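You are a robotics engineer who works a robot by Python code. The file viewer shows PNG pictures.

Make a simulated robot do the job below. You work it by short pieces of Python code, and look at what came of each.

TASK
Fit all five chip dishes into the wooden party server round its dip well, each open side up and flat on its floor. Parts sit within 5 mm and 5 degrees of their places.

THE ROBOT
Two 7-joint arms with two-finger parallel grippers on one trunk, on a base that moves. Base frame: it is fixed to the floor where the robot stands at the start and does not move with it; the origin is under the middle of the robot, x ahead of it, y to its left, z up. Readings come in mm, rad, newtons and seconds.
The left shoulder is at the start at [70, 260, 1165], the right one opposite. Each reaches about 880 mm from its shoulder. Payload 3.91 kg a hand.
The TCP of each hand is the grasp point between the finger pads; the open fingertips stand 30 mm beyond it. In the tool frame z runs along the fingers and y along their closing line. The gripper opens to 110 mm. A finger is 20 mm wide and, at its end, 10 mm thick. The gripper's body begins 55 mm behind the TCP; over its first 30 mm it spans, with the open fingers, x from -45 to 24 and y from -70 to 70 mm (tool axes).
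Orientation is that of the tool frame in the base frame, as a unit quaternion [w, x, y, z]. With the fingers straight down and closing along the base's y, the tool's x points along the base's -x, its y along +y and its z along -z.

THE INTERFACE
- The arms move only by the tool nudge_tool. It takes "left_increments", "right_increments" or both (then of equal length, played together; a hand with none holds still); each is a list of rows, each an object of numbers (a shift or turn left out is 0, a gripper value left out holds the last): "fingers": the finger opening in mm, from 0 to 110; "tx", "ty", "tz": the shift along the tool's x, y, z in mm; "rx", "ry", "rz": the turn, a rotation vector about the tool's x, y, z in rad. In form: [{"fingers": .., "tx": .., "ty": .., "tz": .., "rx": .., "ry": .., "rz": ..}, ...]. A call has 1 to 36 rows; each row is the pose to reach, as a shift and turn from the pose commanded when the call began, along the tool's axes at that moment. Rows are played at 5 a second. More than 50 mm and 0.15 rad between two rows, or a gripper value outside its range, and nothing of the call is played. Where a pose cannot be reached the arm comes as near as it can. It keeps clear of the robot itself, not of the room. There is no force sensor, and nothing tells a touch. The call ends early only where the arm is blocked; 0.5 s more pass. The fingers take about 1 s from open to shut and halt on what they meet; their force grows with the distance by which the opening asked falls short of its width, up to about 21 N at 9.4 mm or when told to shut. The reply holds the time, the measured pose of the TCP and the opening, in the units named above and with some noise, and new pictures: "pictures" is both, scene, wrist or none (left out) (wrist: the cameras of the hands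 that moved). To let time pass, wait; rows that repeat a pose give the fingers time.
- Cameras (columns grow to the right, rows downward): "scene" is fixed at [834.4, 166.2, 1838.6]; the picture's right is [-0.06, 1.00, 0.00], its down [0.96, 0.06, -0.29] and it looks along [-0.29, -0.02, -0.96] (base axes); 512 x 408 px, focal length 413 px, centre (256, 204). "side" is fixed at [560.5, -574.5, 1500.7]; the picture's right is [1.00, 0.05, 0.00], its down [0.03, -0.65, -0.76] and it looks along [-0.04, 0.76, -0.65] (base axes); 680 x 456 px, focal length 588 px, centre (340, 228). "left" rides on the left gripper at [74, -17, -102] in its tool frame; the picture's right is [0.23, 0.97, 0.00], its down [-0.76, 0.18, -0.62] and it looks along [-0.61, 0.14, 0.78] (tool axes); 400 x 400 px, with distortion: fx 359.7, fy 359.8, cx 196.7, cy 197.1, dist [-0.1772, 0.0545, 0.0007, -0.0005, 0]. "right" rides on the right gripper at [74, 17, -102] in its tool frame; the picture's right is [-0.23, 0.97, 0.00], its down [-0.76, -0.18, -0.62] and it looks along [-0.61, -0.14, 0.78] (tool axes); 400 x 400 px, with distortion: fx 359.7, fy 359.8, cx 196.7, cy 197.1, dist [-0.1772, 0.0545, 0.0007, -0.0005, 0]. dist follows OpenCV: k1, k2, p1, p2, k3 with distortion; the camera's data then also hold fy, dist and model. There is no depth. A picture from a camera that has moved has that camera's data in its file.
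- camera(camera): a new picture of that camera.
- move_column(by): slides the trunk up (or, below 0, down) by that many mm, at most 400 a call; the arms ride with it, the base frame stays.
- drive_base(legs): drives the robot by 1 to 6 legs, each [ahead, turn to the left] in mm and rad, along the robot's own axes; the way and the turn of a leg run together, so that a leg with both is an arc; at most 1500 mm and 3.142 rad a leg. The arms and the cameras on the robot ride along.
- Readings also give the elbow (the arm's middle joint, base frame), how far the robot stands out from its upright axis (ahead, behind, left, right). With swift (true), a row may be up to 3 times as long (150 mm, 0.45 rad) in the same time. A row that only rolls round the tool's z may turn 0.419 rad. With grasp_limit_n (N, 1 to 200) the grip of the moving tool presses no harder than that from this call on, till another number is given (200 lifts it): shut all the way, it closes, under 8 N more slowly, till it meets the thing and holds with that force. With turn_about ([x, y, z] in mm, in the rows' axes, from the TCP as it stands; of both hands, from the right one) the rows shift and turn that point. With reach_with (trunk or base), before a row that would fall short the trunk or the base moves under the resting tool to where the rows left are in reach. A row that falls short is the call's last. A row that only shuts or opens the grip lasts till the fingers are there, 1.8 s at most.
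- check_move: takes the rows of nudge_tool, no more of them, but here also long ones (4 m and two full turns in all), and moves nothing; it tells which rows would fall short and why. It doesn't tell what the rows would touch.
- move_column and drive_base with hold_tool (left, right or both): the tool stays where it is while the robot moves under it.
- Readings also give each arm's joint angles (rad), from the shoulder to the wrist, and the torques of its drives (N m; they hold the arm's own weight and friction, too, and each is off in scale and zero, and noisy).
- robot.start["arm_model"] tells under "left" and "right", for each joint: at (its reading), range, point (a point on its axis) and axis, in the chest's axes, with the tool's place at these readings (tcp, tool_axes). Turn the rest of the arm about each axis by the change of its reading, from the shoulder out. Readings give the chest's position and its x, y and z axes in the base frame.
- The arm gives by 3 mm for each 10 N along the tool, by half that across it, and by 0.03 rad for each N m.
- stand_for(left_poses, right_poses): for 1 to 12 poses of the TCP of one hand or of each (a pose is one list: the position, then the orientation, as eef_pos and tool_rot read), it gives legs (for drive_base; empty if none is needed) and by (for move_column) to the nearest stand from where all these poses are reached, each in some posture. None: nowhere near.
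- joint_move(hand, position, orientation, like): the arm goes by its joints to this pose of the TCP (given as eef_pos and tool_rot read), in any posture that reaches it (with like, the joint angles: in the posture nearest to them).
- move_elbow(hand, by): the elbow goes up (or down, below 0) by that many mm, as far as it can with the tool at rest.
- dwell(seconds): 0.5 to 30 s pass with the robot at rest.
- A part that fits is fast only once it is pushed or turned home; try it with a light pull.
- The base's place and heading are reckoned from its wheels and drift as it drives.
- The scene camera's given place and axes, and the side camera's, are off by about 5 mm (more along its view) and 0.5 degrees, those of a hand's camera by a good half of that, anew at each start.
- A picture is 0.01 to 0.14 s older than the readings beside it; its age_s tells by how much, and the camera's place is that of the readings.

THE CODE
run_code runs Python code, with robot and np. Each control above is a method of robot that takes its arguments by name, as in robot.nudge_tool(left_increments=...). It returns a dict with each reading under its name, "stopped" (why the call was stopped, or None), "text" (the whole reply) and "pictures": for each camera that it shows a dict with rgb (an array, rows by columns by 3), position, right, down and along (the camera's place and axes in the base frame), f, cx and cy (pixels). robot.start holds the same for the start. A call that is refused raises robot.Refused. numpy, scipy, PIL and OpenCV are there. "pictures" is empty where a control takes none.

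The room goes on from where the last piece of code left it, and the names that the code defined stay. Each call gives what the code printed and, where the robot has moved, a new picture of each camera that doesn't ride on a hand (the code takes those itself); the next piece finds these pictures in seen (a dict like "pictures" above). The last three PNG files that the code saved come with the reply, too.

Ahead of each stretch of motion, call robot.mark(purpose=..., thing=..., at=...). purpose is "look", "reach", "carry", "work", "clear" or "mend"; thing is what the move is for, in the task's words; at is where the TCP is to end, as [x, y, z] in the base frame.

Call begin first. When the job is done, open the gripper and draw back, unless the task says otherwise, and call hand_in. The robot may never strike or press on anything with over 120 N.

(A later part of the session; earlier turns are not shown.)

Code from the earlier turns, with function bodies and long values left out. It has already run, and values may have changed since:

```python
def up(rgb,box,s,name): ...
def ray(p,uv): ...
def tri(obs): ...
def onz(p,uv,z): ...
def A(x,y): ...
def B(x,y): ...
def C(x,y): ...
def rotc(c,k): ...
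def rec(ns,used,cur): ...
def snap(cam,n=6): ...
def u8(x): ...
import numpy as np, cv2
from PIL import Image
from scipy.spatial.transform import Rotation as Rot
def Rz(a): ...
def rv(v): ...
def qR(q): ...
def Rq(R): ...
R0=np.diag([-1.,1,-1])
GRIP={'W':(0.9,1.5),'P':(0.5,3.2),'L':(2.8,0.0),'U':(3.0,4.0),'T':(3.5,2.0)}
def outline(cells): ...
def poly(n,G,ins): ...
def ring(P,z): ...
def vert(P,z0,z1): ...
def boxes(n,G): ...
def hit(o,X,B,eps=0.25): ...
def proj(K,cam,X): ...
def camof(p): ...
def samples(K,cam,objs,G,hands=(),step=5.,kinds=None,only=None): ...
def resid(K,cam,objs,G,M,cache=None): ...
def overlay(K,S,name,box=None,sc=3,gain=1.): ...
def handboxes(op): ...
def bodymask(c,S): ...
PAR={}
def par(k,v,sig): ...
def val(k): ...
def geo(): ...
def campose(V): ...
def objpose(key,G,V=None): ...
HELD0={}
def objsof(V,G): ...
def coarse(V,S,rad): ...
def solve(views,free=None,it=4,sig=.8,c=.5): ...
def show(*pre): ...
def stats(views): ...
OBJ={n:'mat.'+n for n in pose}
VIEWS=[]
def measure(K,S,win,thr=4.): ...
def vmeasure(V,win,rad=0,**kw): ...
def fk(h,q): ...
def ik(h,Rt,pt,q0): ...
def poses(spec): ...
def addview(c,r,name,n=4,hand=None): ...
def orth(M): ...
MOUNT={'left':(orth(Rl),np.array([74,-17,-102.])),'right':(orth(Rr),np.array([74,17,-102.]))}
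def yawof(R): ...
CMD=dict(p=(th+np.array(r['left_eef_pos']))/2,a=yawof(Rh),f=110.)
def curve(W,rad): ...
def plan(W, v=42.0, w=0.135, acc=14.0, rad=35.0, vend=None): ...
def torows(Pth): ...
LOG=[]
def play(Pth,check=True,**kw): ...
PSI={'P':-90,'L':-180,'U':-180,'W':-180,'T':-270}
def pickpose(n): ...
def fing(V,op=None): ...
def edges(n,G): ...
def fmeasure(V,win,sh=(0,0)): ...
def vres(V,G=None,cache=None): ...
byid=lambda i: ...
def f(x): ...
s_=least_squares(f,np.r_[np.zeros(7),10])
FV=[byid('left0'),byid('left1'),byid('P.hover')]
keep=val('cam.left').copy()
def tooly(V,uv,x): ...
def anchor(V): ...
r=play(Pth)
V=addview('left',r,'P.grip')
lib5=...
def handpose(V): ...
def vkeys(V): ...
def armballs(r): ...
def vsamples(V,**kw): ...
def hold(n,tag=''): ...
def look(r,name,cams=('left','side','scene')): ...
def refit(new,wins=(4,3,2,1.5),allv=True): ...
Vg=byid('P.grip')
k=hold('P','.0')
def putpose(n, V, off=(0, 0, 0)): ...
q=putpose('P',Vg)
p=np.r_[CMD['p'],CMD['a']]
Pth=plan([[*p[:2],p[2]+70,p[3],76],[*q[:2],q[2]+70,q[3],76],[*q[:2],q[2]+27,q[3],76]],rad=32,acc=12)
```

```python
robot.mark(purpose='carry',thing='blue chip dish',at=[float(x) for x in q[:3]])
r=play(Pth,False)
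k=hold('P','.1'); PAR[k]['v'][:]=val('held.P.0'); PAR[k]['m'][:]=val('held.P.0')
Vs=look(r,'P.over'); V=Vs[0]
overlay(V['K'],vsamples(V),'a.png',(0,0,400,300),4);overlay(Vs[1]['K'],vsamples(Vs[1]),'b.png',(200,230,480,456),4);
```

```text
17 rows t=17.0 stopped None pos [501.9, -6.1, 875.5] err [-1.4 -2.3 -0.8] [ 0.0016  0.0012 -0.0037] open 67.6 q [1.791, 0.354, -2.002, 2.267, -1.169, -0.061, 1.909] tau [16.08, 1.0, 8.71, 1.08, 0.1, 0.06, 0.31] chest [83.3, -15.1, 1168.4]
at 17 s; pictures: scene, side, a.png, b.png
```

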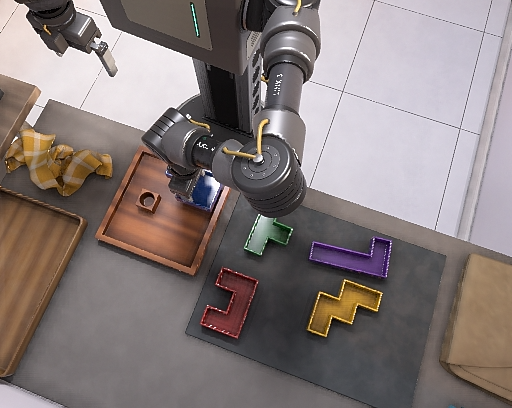

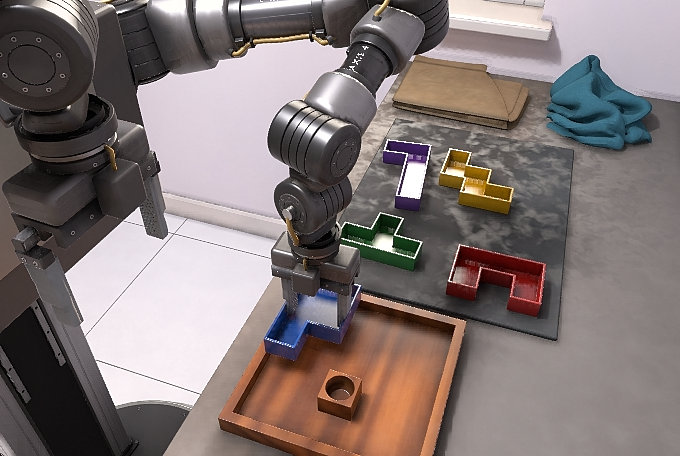

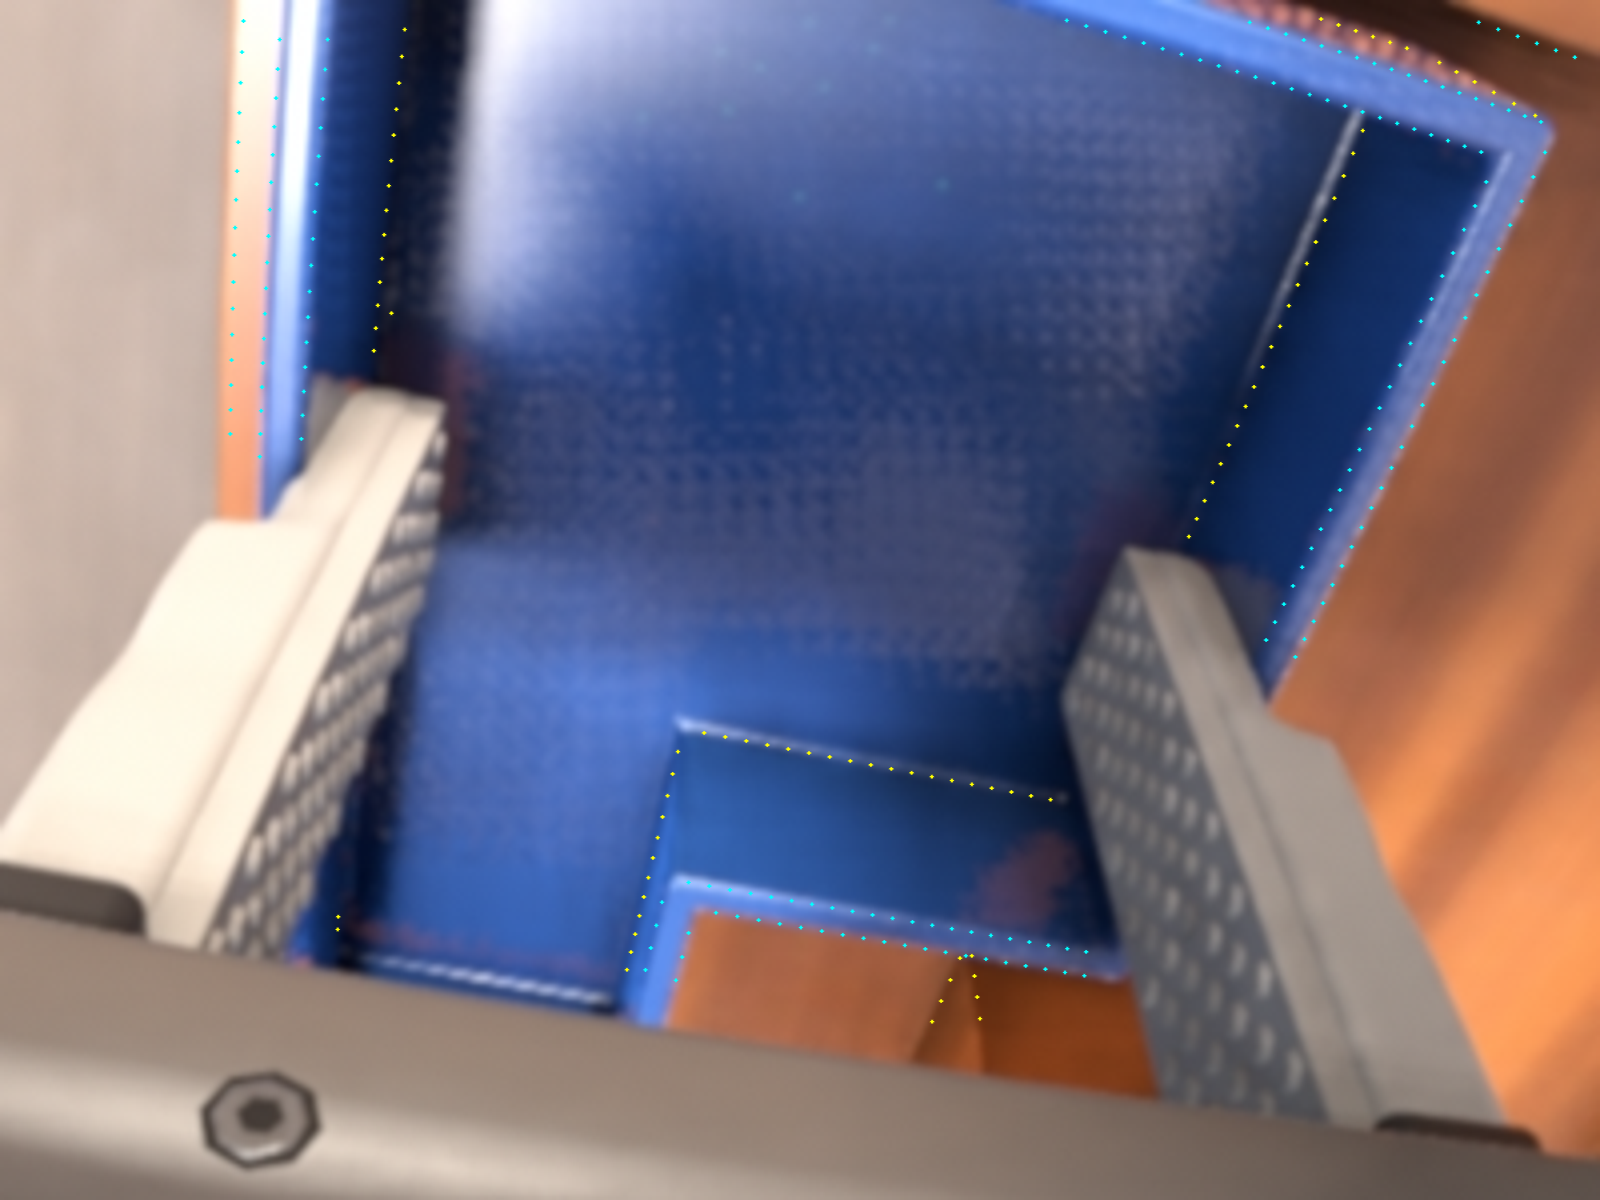

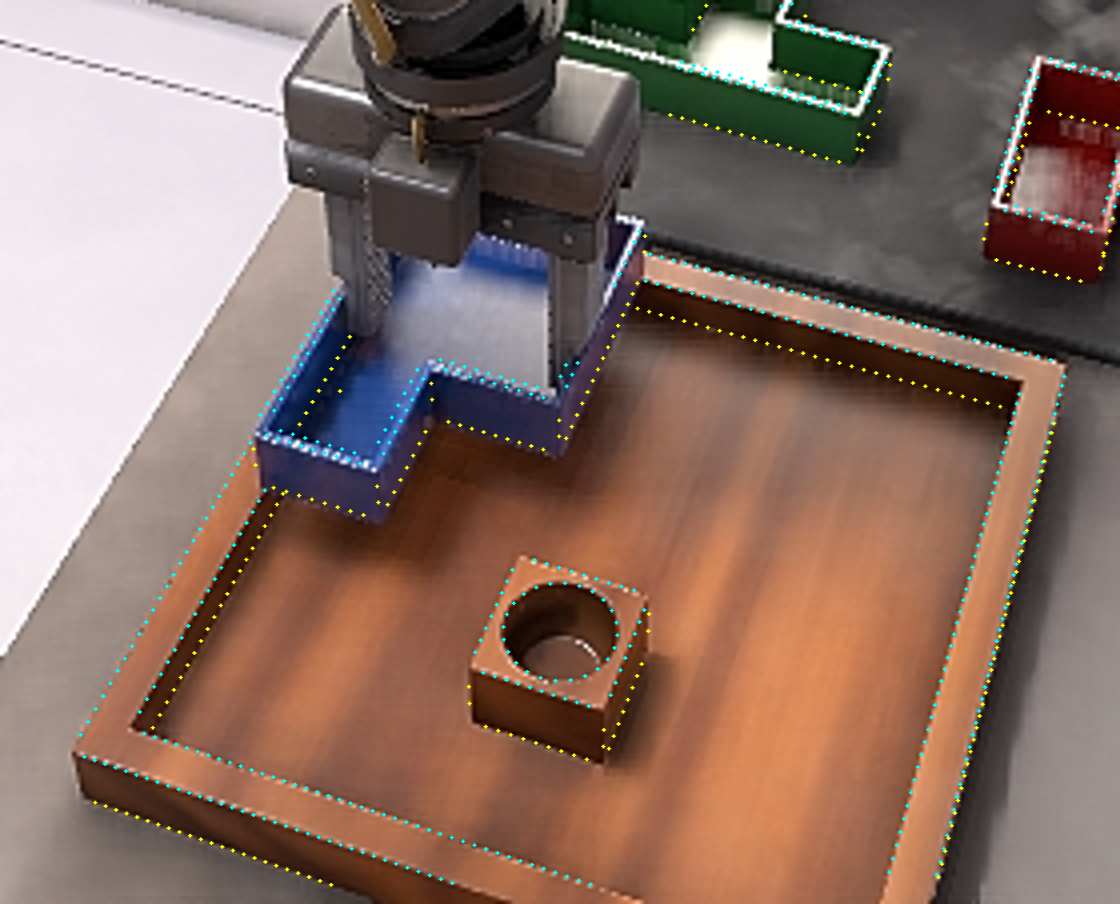

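```python
_vs=vsamples
def vsamples(V,**kw): return [s for s in _vs(V,**kw) if not(s['kind']=='fi' and s['n']!='tray')]
for W in VIEWS[:-3]: vmeasure(W,1.5)
refit(Vs,(6,5,3,2,1.5)); show('G','cam','z','tray','held','h.P')
def rel(n,V):
    G=geo(); Rd,td=objpose(OBJ[n],G,V); Rt,tt=objpose(OBJ['tray'],G)
    b=(td+Rd@[0,0,-G['h']]-tt)@Rt-np.r_[(np.array(GRIP[n])-2)*G['p'],-G['hr']]
    print(n,'bottom off its place (u,v,z)',b.round(2),'rot',Rot.from_matrix(Rt.T@Rd).as_rotvec().round(4)); return b
rel('P',V)
def edgestat(V):
    G=geo();O=objsof(V,G);c=campose(V)
    print(V['id'],[(s['n'],s['kind'],int(e),int((s['ei']==e).sum()),round(float(np.median((resid(V['K'],c,O,G,[s])/s['w'])[s['ei']==e])),2)) for s in V['M'] for e in np.unique(s['ei']) if (s['ei']==e).sum()>2])
edgestat(V)
overlay(V['K'],vsamples(V),'a.png',(0,0,400,300),4);overlay(Vs[1]['K'],vsamples(Vs[1]),'b.png',(240,260,400,380),8);
```

```text
P.over.left 194 med|r| 0.22; P.over.side 1169 med|r| 0.07; P.over.scene 790 med|r| 0.05; 
G.p [48.1] +- [0.107]
G.g [0.97] +- [0.056]
G.t [3.47] +- [0.056]
G.h [28.28] +- [0.206]
G.tf [3.0] +- [1.0]
G.ao [135.07] +- [0.289]
G.ai [121.08] +- [0.265]
G.hr [17.08] +- [0.62]
G.ht [27.02] +- [0.545]
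G.aw [23.22] +- [0.176]
G.hw [14.07] +- [0.32]
G.rw [18.83] +- [0.182]
cam.scene [0.3089, 0.4922, -7.5311, -0.0018, 0.0051, 0.0104] +- [2.272, 2.993, 1.719, 0.003, 0.002, 0.002]
cam.side [-5.2299, 1.2878, -1.0148, 0.0007, 0.0095, 0.0022] +- [1.404, 1.171, 1.859, 0.001, 0.001, 0.001]
cam.left [1.4475, 0.5582, 4.2127, -0.0032, -0.0015, -0.0021] +- [0.283, 0.274, 0.524, 0.002, 0.002, 0.001]
cam.right [3.1579, -0.9628, 2.1651, 0.0023, -0.0014, 0.0015] +- [1.447, 1.396, 1.18, 0.002, 0.003, 0.002]
z.tray [827.44] +- [0.788]
z.mat [839.31] +- [0.755]
tray.0 [554.5436, -79.0906, -0.306] +- [0.502, 0.66, 0.002]
h.P.hover [-1.0116, -0.134, -0.6981, -0.0005, 0.0004, -0.0001] +- [0.39, 0.364, 0.333, 0.001, 0.002, 0.001]
G.fo [0.67] +- [0.17]
G.fw [9.73] +- [0.124]
h.P.grip [0.1743, 0.1253, 0.4108, 0.0002, 0.0, -0.0001] +- [0.396, 0.362, 0.369, 0.001, 0.001, 0.001]
held.P.0 [0.6644, -0.1662, 10.9298, -0.0063, -0.0036, 0.0029] +- [0.338, 0.133, 0.591, 0.006, 0.003, 0.003]
held.P.1 [0.9882, -0.0583, 11.0701, -0.0072, -0.0008, 0.0034] +- [0.342, 0.128, 0.59, 0.005, 0.002, 0.002]
h.P.over.left [0.1642, -0.3856, -0.3989, 0.0002, -0.0002, 0.0005] +- [0.486, 0.482, 0.463, 0.001, 0.001, 0.001]
h.P.over.side [0.0, 0.0, 0.0, 0.0, 0.0, 0.0] +- 0
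h.P.over.scene [0.0, 0.0, 0.0, 0.0, 0.0, 0.0] +- 0
P bottom off its place (u,v,z) [-1.000e-02 -2.470e+00  2.636e+01] rot [ 0.0014 -0.0068 -0.0025]
P.over.left [('P', 'to', 1, 3, -0.31), ('P', 'to', 2, 19, -0.83), ('P', 'to', 3, 26, -0.38), ('P', 'to', 4, 10, -0.18), ('P', 'to', 5, 17, -0.36), ('P', 'ti', 1, 4, -0.8), ('P', 'ti', 2, 20, 0.54), ('P', 'ti', 3, 18, -0.19), ('P', 'ti', 4, 23, -0.51), ('P', 'ti', 5, 14, 0.19), ('P', 'bo', 4, 5, -0.26), ('P', 'vo', 4, 6, -0.06), ('tray', 'to', 3, 16, -0.09), ('tray', 'ti', 2, 4, 0.07), ('tray', 'wb', 3, 4, -0.06), ('tray', 'wv', 3, 4, -0.31)]
at 17 s; pictures: a.png, b.png
```

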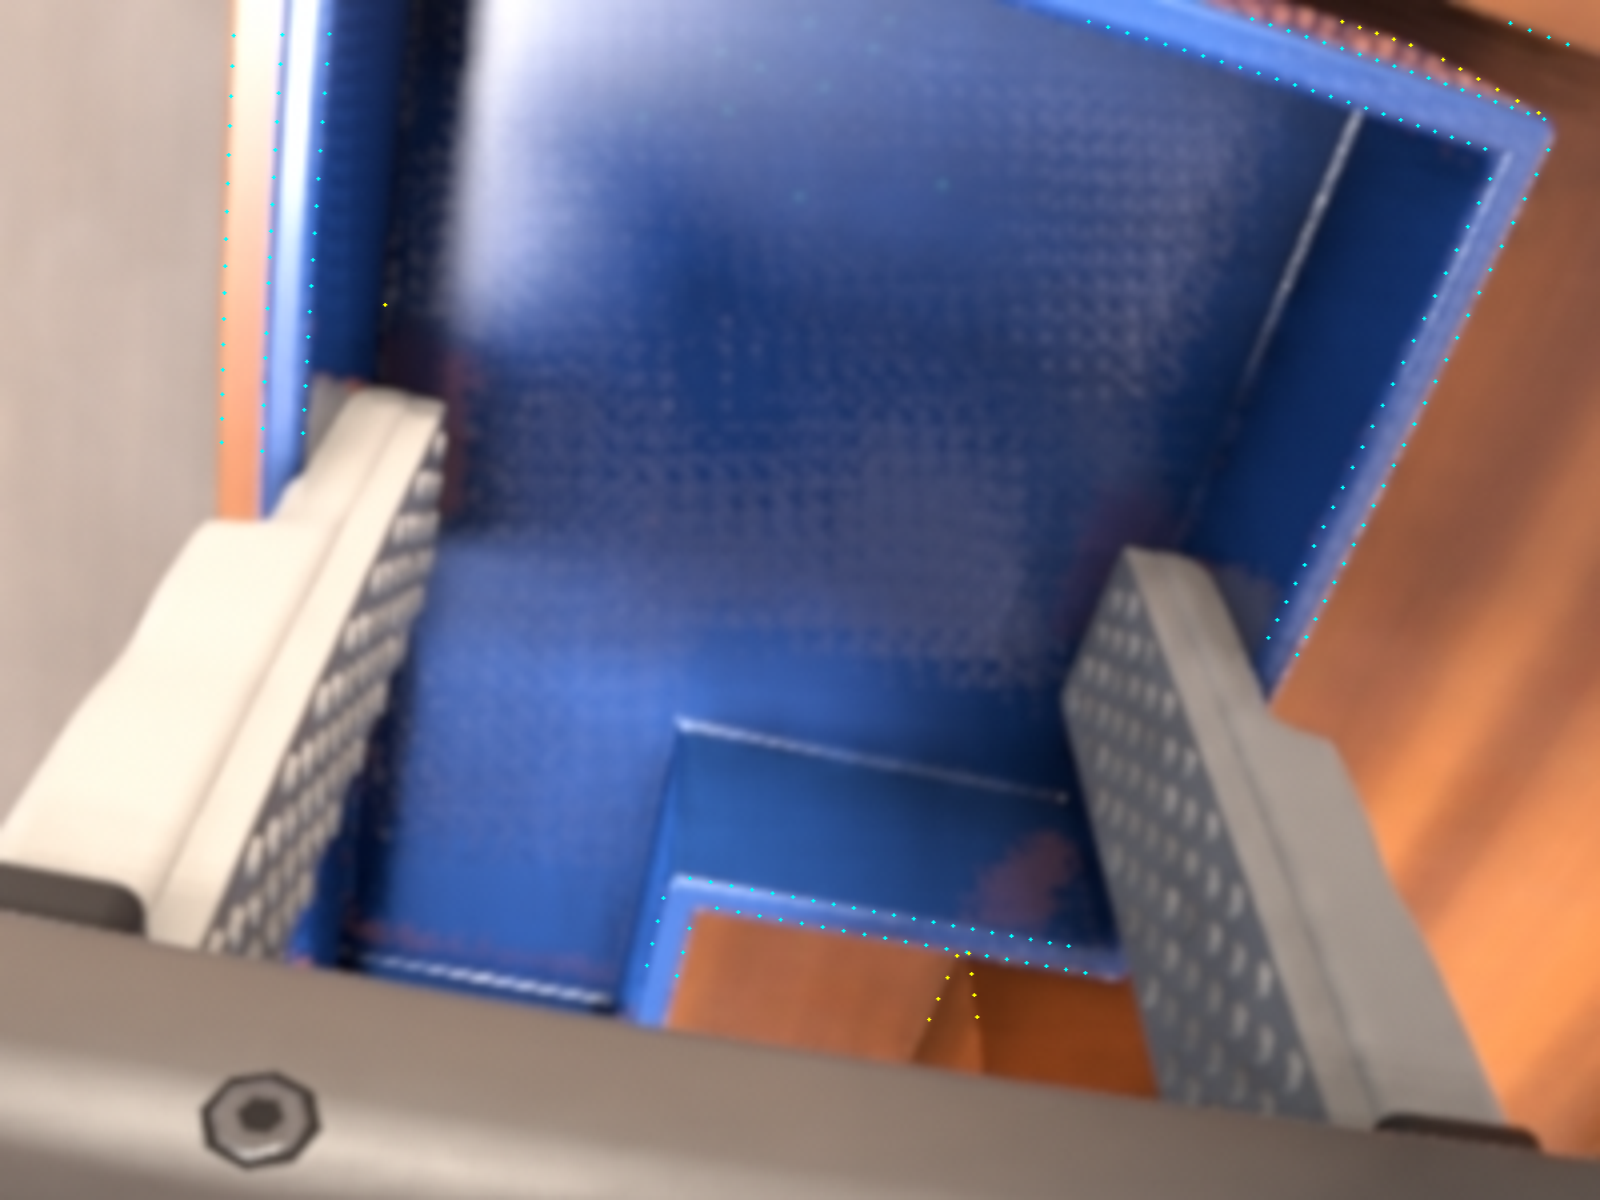

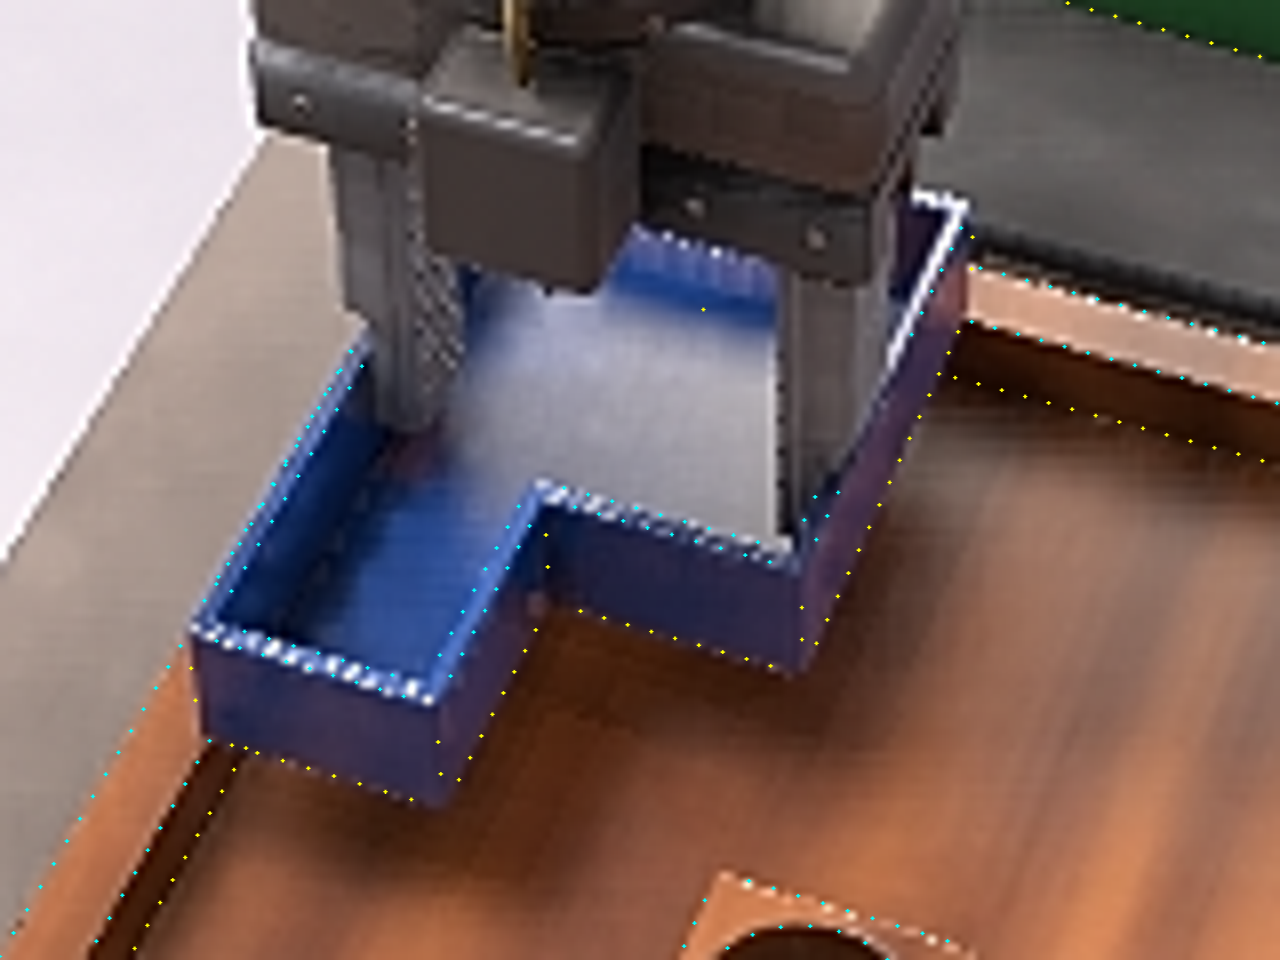

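```python
def lower(n,V,off,extra=.5,first=6):
    anchor(V); q=putpose(n,V,off); q[2]-=extra; p=np.r_[CMD['p'],CMD['a']]; f=CMD['f']; H=p[2]-q[2]
    print('goal',q.round(3),'shift',(q-p).round(3))
    zs=[p[2]-first*.35,p[2]-first]; rest=H-first; m=max(2,int(np.ceil(rest/7)))
    zs+=list(p[2]-first-rest*np.sin(np.arange(1,m+1)/m*np.pi/2)*.5-rest*.5*np.arange(1,m+1)/m)
    fr=[.7,1]+[1]*m
    return np.array([[*(p[:2]+(q[:2]-p[:2])*s),z,p[3]+(q[3]-p[3])*s,f] for z,s in zip(zs,fr)]),q
Pth,q=lower('P',V,np.array([-.4,.4,0]));print(Pth.round(2))
robot.mark(purpose='carry',thing='blue chip dish',at=[float(x) for x in q[:3]])
r=play(Pth,False)
def rehold(n,tag):
    old=OBJ[n]; k=hold(n,tag); PAR[k]['v'][:]=val(old); PAR[k]['m'][:]=val(old); PAR[k]['s']=np.array([1,.5,2,.006,.015,.005]); return k
rehold('P','.2'); Vs=look(r,'P.down'); V=Vs[0]; refit(Vs,(5,3,2,1.5)); rel('P',V); show('held.P','h.P.down.left','tray'); edgestat(V)
overlay(V['K'],vsamples(V),'a.png',(0,0,400,300),3);overlay(Vs[1]['K'],vsamples(Vs[1]),'b.png',(240,260,400,380),7);
```

```text
anchor [-1.33 -1.85 -0.26] -0.0034
goal [502.436  -2.78  849.199  -1.873] shift [ 4.9600e-01  2.8580e+00 -2.6863e+01  3.0000e-03]
[[502.29  -3.64 873.96  -1.87  76.  ]
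 [502.44  -2.78 870.06  -1.87  76.  ]
 [502.44  -2.78 861.37  -1.87  76.  ]
 [502.44  -2.78 854.07  -1.87  76.  ]
 [502.44  -2.78 849.2   -1.87  76.  ]]
5 rows t=18.7 stopped None pos [503.9, -2.1, 852.0] err [1.5 0.7 2.8] [ 0.0016  0.0012 -0.0028] open 67.6 q [1.733, 0.363, -2.028, 2.238, -1.162, -0.119, 1.871] tau [13.68, 1.61, 5.78, 1.66, -0.15, 0.23, 0.24] chest [82.6, -15.5, 1168.4]
P.down.left 197 med|r| 0.26; P.down.side 1140 med|r| 0.06; P.down.scene 780 med|r| 0.05; 
P bottom off its place (u,v,z) [0.11 2.01 2.41] rot [ 0.004  -0.0016  0.0002]
tray.0 [554.4019, -79.2198, -0.3063] +- [0.406, 0.559, 0.001]
held.P.0 [0.6769, -0.1619, 10.8926, -0.0061, -0.0034, 0.0025] +- [0.31, 0.13, 0.544, 0.006, 0.003, 0.002]
held.P.1 [1.0148, -0.0665, 11.029, -0.007, -0.0001, 0.0034] +- [0.313, 0.124, 0.542, 0.005, 0.002, 0.002]
held.P.2 [0.9785, 0.0998, 11.0061, -0.0027, 0.0024, 0.0018] +- [0.309, 0.116, 0.539, 0.004, 0.002, 0.002]
h.P.down.left [0.2156, 0.2505, 0.0492, 0.0002, 0.0001, 0.0004] +- [0.394, 0.384, 0.451, 0.001, 0.001, 0.001]
P.down.left [('P', 'to', 1, 3, -0.47), ('P', 'to', 2, 19, -0.46), ('P', 'to', 3, 25, -0.43), ('P', 'to', 4, 17, -0.24), ('P', 'to', 5, 17, -0.4), ('P', 'ti', 1, 4, -0.39), ('P', 'ti', 2, 20, 0.55), ('P', 'ti', 3, 21, 0.19), ('P', 'ti', 4, 23, -0.02), ('P', 'ti', 5, 14, 0.16), ('P', 'vo', 4, 3, -0.34), ('tray', 'to', 3, 17, 0.05), ('tray', 'ti', 2, 14, 0.06)]
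at 19 s; pictures: scene, side, a.png, b.png
```

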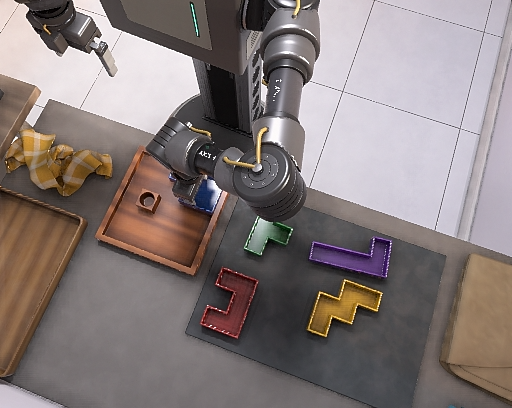

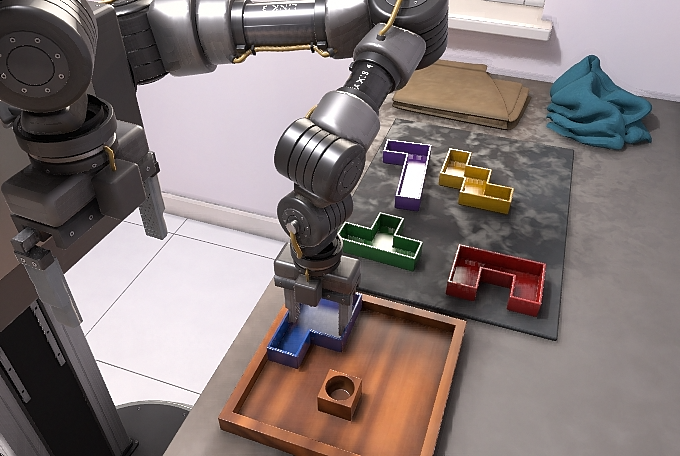

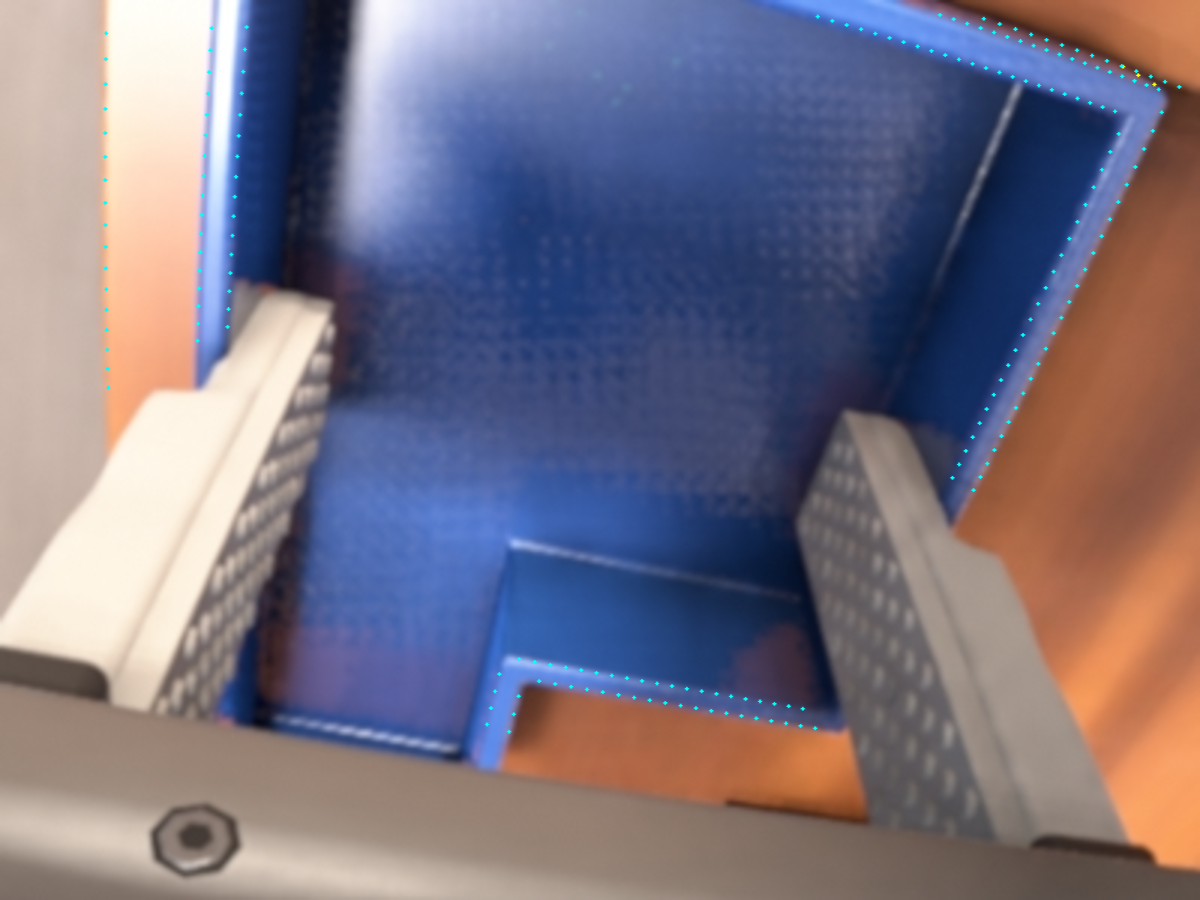

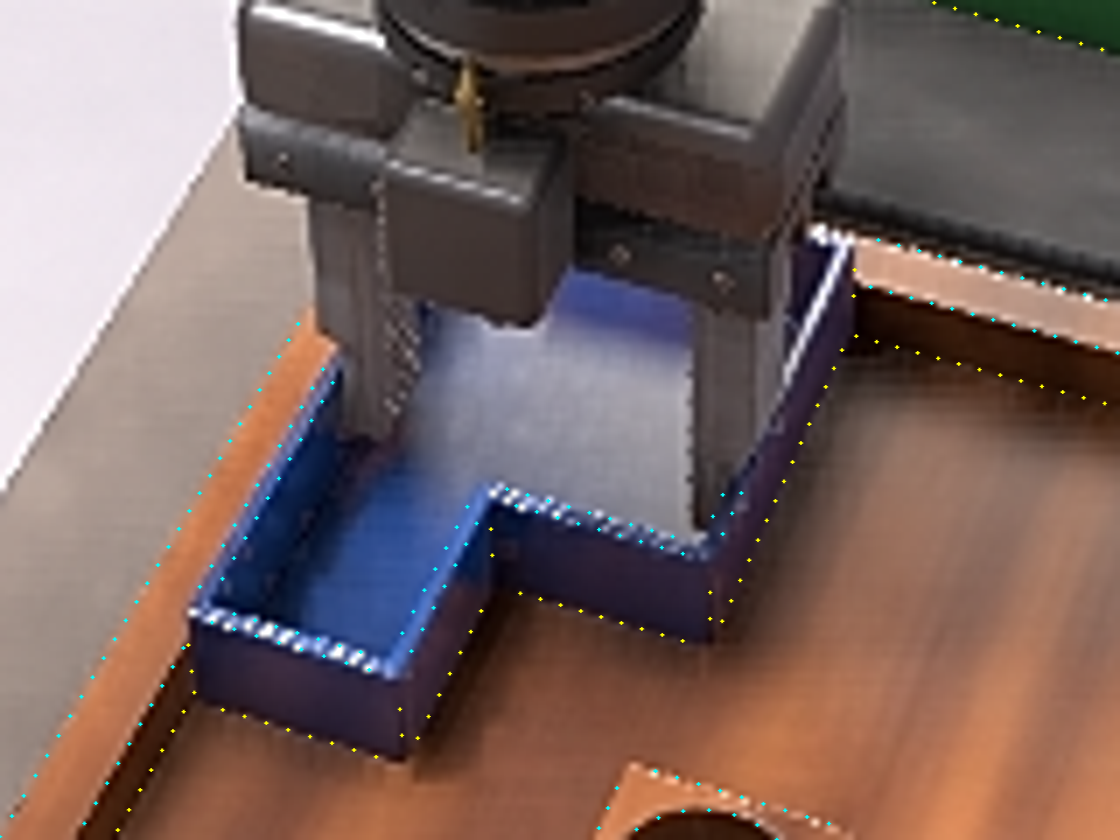

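```python
K2=snap('left',4);K3=snap('side',4)
print(K2['position'],Vs[0]['K']['position'],np.abs(K2['rgb']-Vs[0]['K']['rgb']).mean(),np.abs(K3['rgb']-Vs[1]['K']['rgb']).mean())
print([ (handpose(byid(i))[1]).round(2) for i in('P.hover','P.grip','P.over.left','P.down.left')])
a=overlay(K3,[],None,(255,325,375,430),10,gain=1.6);Image.fromarray(a).save('a.png')
overlay(K3,vsamples(Vs[1]),'b.png',(255,325,375,430),10,gain=1.6)
overlay(K3,vsamples(Vs[1]),'c.png',(340,285,470,360),10,gain=1.6);
```

```text
[508.1  74.  954. ] [508.1  74.  954. ] 1.3768166 0.98456126
[array([821.8 , 209.03, 895.32]), array([827.94, 209.63, 849.82]), array([501.81,  -5.77, 876.02]), array([503.26,  -1.56, 851.98])]
at 21 s; pictures: a.png, b.png, c.png
```

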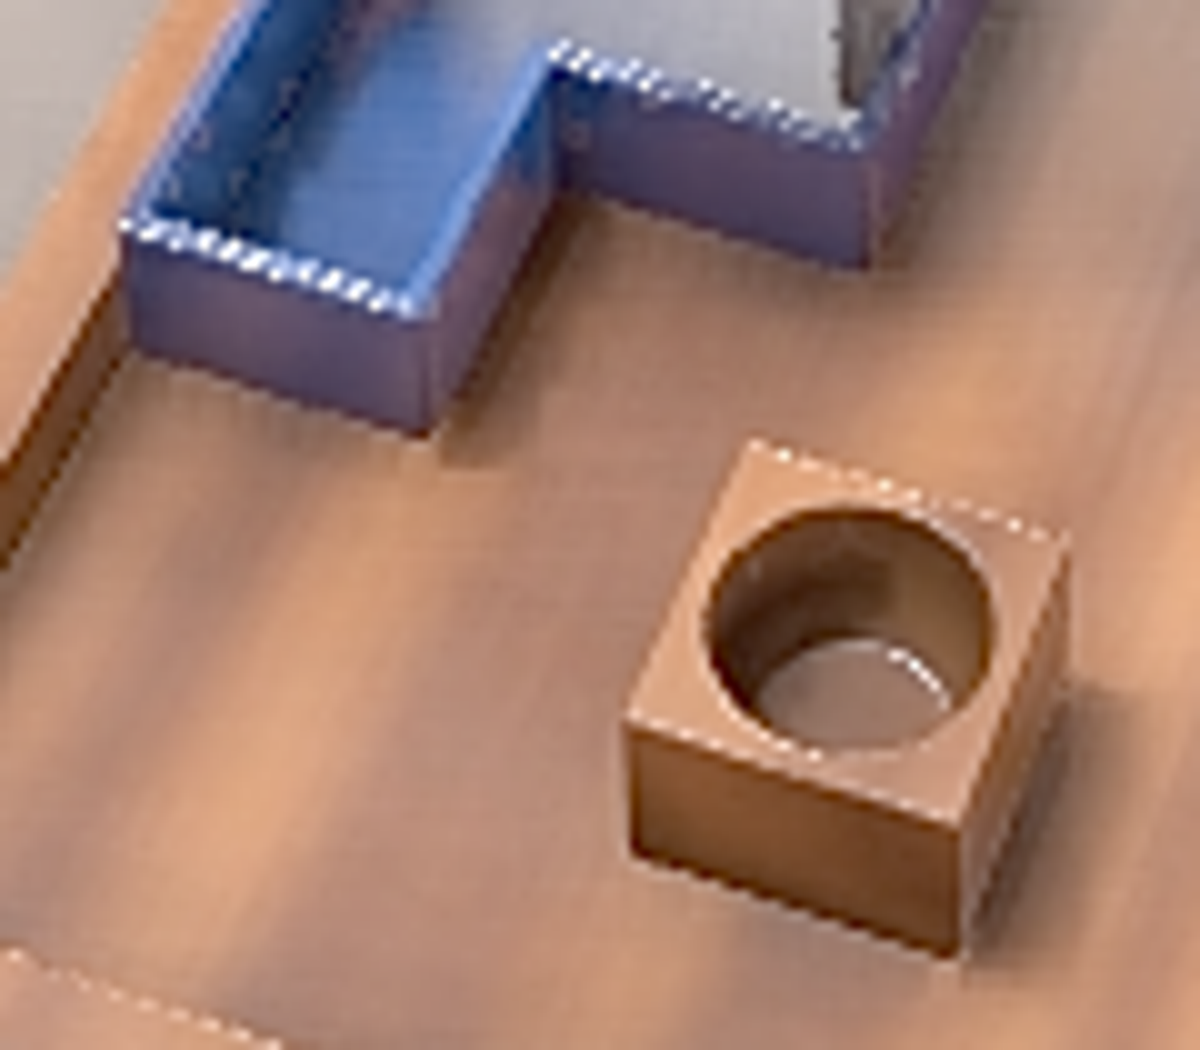

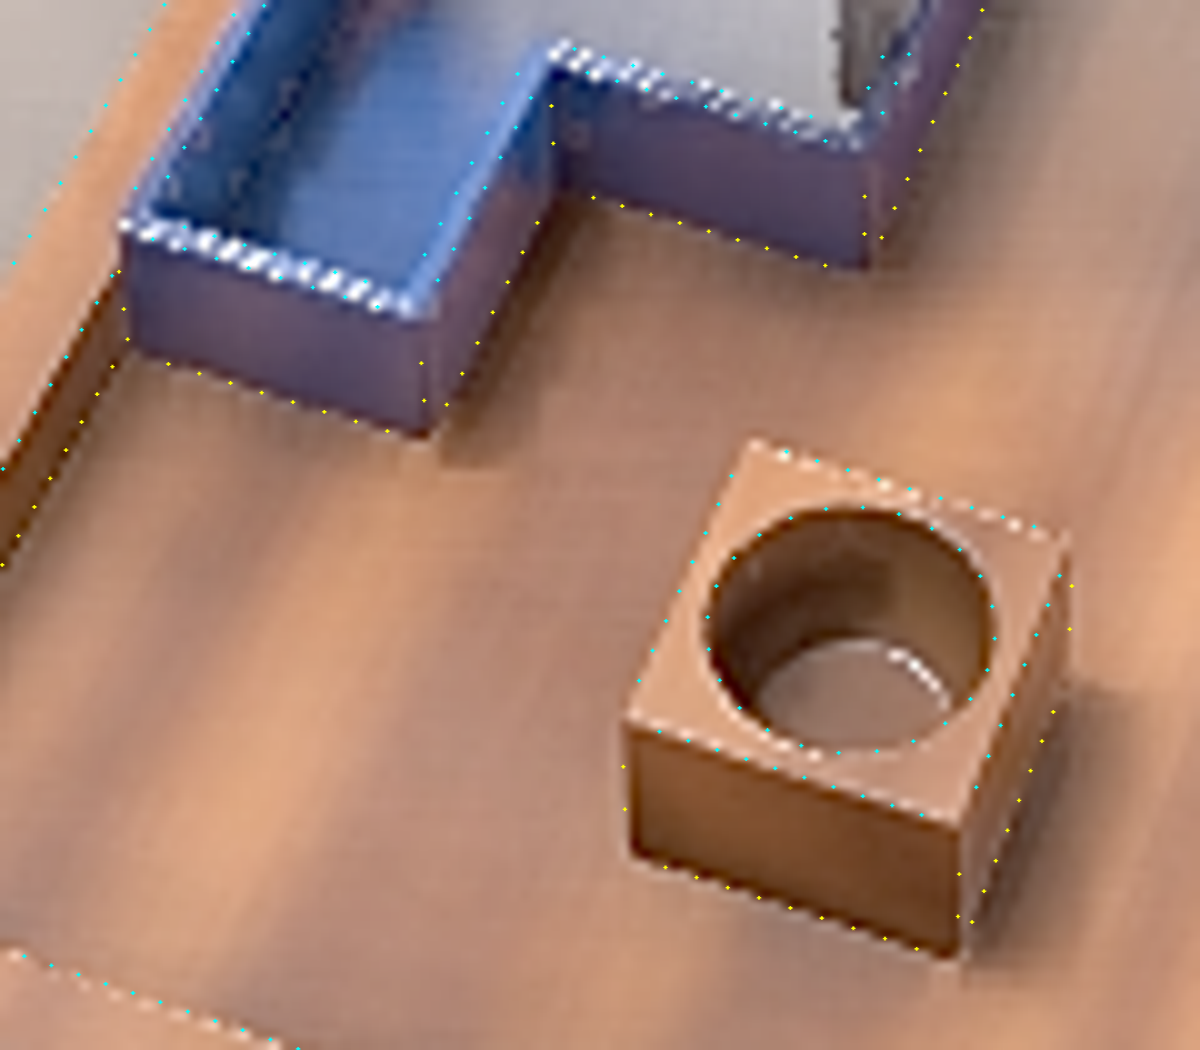

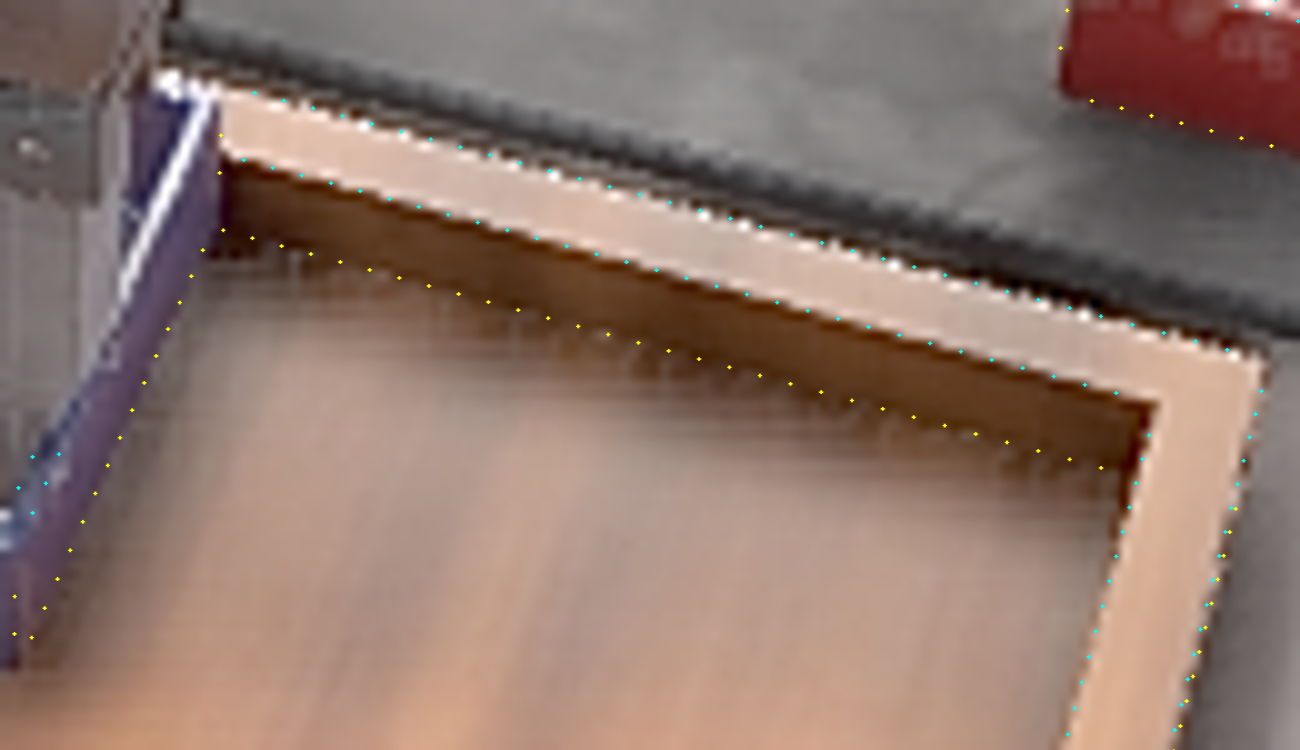

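```python
def jac(r,tip=40):
    q=np.array(r['left_joint angles']); A=np.array(r['chest axes']).T; R,t,_=fk('left',q); J=[]
    for i in range(7):
        d=q.copy(); d[i]+=1e-5; R2,t2,_=fk('left',d); J.append(np.r_[A@((t2+R2[:,2]*tip)-(t+R[:,2]*tip))/1e-2,A@Rot.from_matrix(R2@R.T).as_rotvec()/1e-5])
    return np.array(J),A@t+r['chest position'],A@R
for i in('left1','P.hover','P.grip','P.over.left','P.down.left'):
    W=byid(i);rr=W['read'];J,t,R=jac(rr); Rc,o=camof(W['K']); Rh=Rc@MOUNT['left'][0].T
    print(i,'fk',t.round(1),'eef',rr['left_eef_pos'],'cam',(o-Rh@MOUNT['left'][1]).round(1),'BA',handpose(W)[1].round(1))
    print('    rot fk',Rot.from_matrix(R@R0).as_rotvec().round(4),'eef',Rot.from_matrix(qR(rr['left_tool_rot'])@R0).as_rotvec().round(4),'cam',Rot.from_matrix(Rh@R0).as_rotvec().round(4))
print(J.round(3).T)
print(np.array(byid('P.down.left')['read']['left_joint torques'])-byid('P.over.left')['read']['left_joint torques'])
print(np.array(byid('P.down.left')['read']['left_joint angles'])-byid('P.over.left')['read']['left_joint angles'])
print(CMD)
```

```text
left1 fk [ 708.3  178.2 1046.1] eef [710.2, 178.8, 1046.0] cam [ 708.3  180.1 1047.3] BA [ 708.7  180.1 1047.4]
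    rot fk [-0.0011 -0.0007 -0.3597] eef [ 0.     -0.002  -0.3579] cam [ 0.0006 -0.0009 -0.3593]
P.hover fk [821.1 207.  894.7] eef [822.0, 206.6, 895.4] cam [822.8 209.2 896. ] BA [821.8 209.  895.3]
    rot fk [-2.000e-04  3.000e-04 -2.997e-01] eef [-0.002   0.     -0.2991] cam [ 0.0006 -0.0006 -0.2978]
P.grip fk [827.6 207.5 848.8] eef [828.0, 207.6, 849.1] cam [827.8 209.5 849.5] BA [827.9 209.6 849.8]
    rot fk [-0.0009  0.0046 -0.2988] eef [-0.002  0.004 -0.301] cam [-0.0015  0.003  -0.2992]
P.over.left fk [501.4  -7.2 875.3] eef [501.9, -6.1, 875.5] cam [501.7  -4.4 877.4] BA [501.8  -5.8 876. ]
    rot fk [ 1.6000e-03 -2.0000e-04 -1.8766e+00] eef [-0.      0.0023 -1.8762] cam [ 2.8000e-03  1.2000e-03 -1.8765e+00]
P.down.left fk [503.6  -3.2 851.6] eef [503.9, -2.1, 852.0] cam [502.2  -1.5 851.9] BA [503.3  -1.6 852. ]
    rot fk [ 1.3000e-03  4.0000e-04 -1.8741e+00] eef [-0.      0.0023 -1.8762] cam [ 1.4000e-03  1.5000e-03 -1.8749e+00]
[[ 0.334  0.184 -0.028 -0.322 -0.174 -0.189 -0.   ]
 [-0.126  0.207 -0.393  0.157 -0.252  0.131 -0.   ]
 [ 0.32   0.016  0.206  0.019 -0.    -0.    -0.   ]
 [-0.352 -0.152 -0.988  0.137 -0.818  0.568 -0.001]
 [-0.936  0.056 -0.008  0.39   0.563  0.823 -0.001]
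 [-0.001  0.987 -0.152 -0.911  0.119  0.001  1.   ]]
[-2.4   0.61 -2.93  0.58 -0.25  0.17 -0.07]
[-0.058  0.009 -0.026 -0.029  0.007 -0.058 -0.038]
{'p': array([502.43628948,  -2.78018976, 849.19905376]), 'a': np.float64(-1.8733535470880185), 'f': np.float64(76.0)}
at 21 s; pictures: none, as the robot has not moved
```

```python
CH=np.array([82.8,-14.8])
def fuse(W):
    rr=dict(W['read']); rr['chest position']=[*CH,rr['chest position'][2]]
    _,t,R=jac(rr); Rc,o=camof(W['K']); Rh=Rc@MOUNT['left'][0].T; th=o-Rh@MOUNT['left'][1]
    Rm=Rot.from_matrix(np.array([orth(R),Rh,qR(rr['left_tool_rot'])])).mean().as_matrix()
    return Rm,(t+th+rr['left_eef_pos'])/3
for W in VIEWS:
    if W['cam']=='left' and W['ep']==1:
        H=fuse(W); PAR['h.'+W['id']]['s']=np.array([.5,.5,.5,.0012,.0012,.0012])
        for X in VIEWS:
            if X is W or X.get('hid')==W['id']: X['hand']=H
def look(r,name,cams=('left','side','scene')):
    Vs=[addview(c,r,name+'.'+c) for c in cams]; V=Vs[0]; H=fuse(V)
    for W in Vs: W['hand']=H; W['hid']=V['id']
    PAR['h.'+V['id']]['s']=np.array([.5,.5,.5,.0012,.0012,.0012])
    return Vs
par('G.hs',13.7,1.)   # top of a seated dish above the rim
_op=objpose
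def objpose(key,G,V=None):
    R,t=_op(key,G,V)
    if key.startswith('in.'): t=np.r_[t[:2],val('z.tray')[0]+G['hs']]
    return R,t
def rel(n,V):
    G=geo(); Rd,td=objpose(OBJ[n],G,V); Rt,tt=objpose(OBJ['tray'],G)
    b=(td+Rd@[0,0,-G['h']]-tt)@Rt-np.r_[(np.array(GRIP[n])-2)*G['p'],G['hs']-G['h']]; ro=Rot.from_matrix(Rt.T@Rd).as_rotvec()
    print(n,'off its place (u,v,z)',b.round(2),'rot',ro.round(4)); return b,ro
def putpose(n,V,off=(0,0,0)):
    G=geo(); Rh,th=handpose(V); Rd,td=objpose(OBJ[n],G,V); Rt,tt=objpose(OBJ['tray'],G)
    ad=np.arctan2(Rd[1,0]-Rd[0,1],Rd[0,0]+Rd[1,1]); da=(val(OBJ['tray'])[2]+off[2]-ad+np.pi)%(2*np.pi)-np.pi
    goal=tt+Rt@np.r_[(np.array(GRIP[n])-2)*G['p']+off[:2],G['hs']-G['h']]
    bot=td+Rd@[0,0,-G['h']]; a=CMD['a']+(yawof(Rh)-CMD['a']+np.pi)%(2*np.pi)-np.pi
    return np.r_[goal-Rz(da)@(bot-th),a+da]
solve(VIEWS,it=4)
anc=np.cumsum([[0,0,0,0],[-.35,.3,-.35,-.0009],[.69,-.18,-.8,.0017],[-1.33,-1.85,-.26,-.0034]],0)
ERR=[]
for i,L_,a_ in zip(('P.hover','P.grip','P.over.left','P.down.left'),LOG,anc):
    R,t=handpose(byid(i)); e=np.r_[t-L_[0],yawof(R)-L_[1]]+a_; ERR.append(e); print(i,e.round(4))
m=np.r_[np.mean(ERR,0)[:2],np.mean(ERR[:3],0)[2],np.mean(ERR,0)[3]]
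CMD['p']=CMD['p']-anc[-1][:3]+m[:3]; CMD['a']+=m[3]-anc[-1][3]; print(CMD)
b,ro=rel('P',V); show('tray','mat','z')
def release(n,b,ro):
    par('in.'+n,[b[0],b[1],ro[2]],np.array([1.5,1.5,.015])); OBJ[n]='in.'+n
def topick(n,fin,fgrip,fout,dz0=1.):
    p=np.r_[CMD['p'],CMD['a']]; q=pickpose(n); keep=dict(CMD)
    first=np.array([[*p[:2],p[2]+dz0,p[3],fout]]); CMD.update(p=first[0,:3].copy(),f=fout)
    Pth=plan([[*p[:2],p[2]+58,p[3],fout],[*q[:2],q[2]+62,q[3],fin],[*q,fin]],rad=30,acc=13,vend=9); CMD.update(keep)
    return first,Pth,np.array([[*q,fgrip]]),q
first,Pth,last,q=topick('L',6,29,55,2.); print(np.vstack([first,Pth,last]).round(2)); play(np.vstack([first,Pth,last]),'only');
```

```text
P.hover [-0.6891 -1.058  -0.8506 -0.0021]
P.grip [ 1.1040e-01 -1.2533e+00 -1.3044e+00  3.0000e-04]
P.over.left [-1.1795 -2.3058 -1.7518 -0.0028]
P.down.left [-0.0803 -1.0034  1.2169 -0.0041]
{'p': array([502.96665865,  -2.45532273, 849.30678691]), 'a': np.float64(-1.8729363380630035), 'f': np.float64(76.0)}
P off its place (u,v,z) [ 0.19  2.03 -0.07] rot [ 0.0045 -0.0019  0.001 ]
z.tray [827.41] +- [0.68]
z.mat [839.26] +- [0.663]
tray.0 [554.2163, -79.4755, -0.3079] +- [0.357, 0.507, 0.001]
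mat.T [602.0303, 194.9634, 1.2231] +- [0.36, 0.363, 0.005]
mat.U [789.3196, 124.0267, -0.303] +- [0.427, 0.31, 0.002]
mat.L [669.4238, 399.7799, 1.3806] +- [0.456, 0.51, 0.002]
mat.P [826.7683, 208.4314, 1.2665] +- [0.476, 0.31, 0.002]
mat.W [765.6629, 377.4004, 1.27] +- [0.488, 0.461, 0.002]
[[502.97  -2.46 851.31  -1.87  55.  ]
 [502.97  -2.46 858.19  -1.87  55.  ]
 [502.97  -2.46 877.22  -1.87  55.  ]
 [507.88   9.42 903.87  -1.87  53.55]
 [523.02  46.01 907.9   -1.86  49.1 ]
 [538.56  83.56 908.37  -1.85  44.52]
 [554.1  121.11 908.83  -1.84  39.95]
 [569.64 158.66 909.29  -1.83  35.37]
 [585.18 196.21 909.75  -1.82  30.8 ]
 [600.72 233.76 910.22  -1.81  26.22]
 [616.26 271.31 910.68  -1.8   21.65]
 [631.8  308.87 911.14  -1.79  17.08]
 [647.34 346.42 911.6   -1.78  12.5 ]
 [661.95 381.73 910.91  -1.77   8.2 ]
 [669.2  399.23 890.1   -1.76   6.07]
 [669.42 399.78 868.42  -1.76   6.  ]
 [669.42 399.78 855.14  -1.76   6.  ]
 [669.42 399.78 850.26  -1.76   6.  ]
 [669.42 399.78 850.26  -1.76  29.  ]]
check: every row is in reach
at 23 s; pictures: scene, side
```

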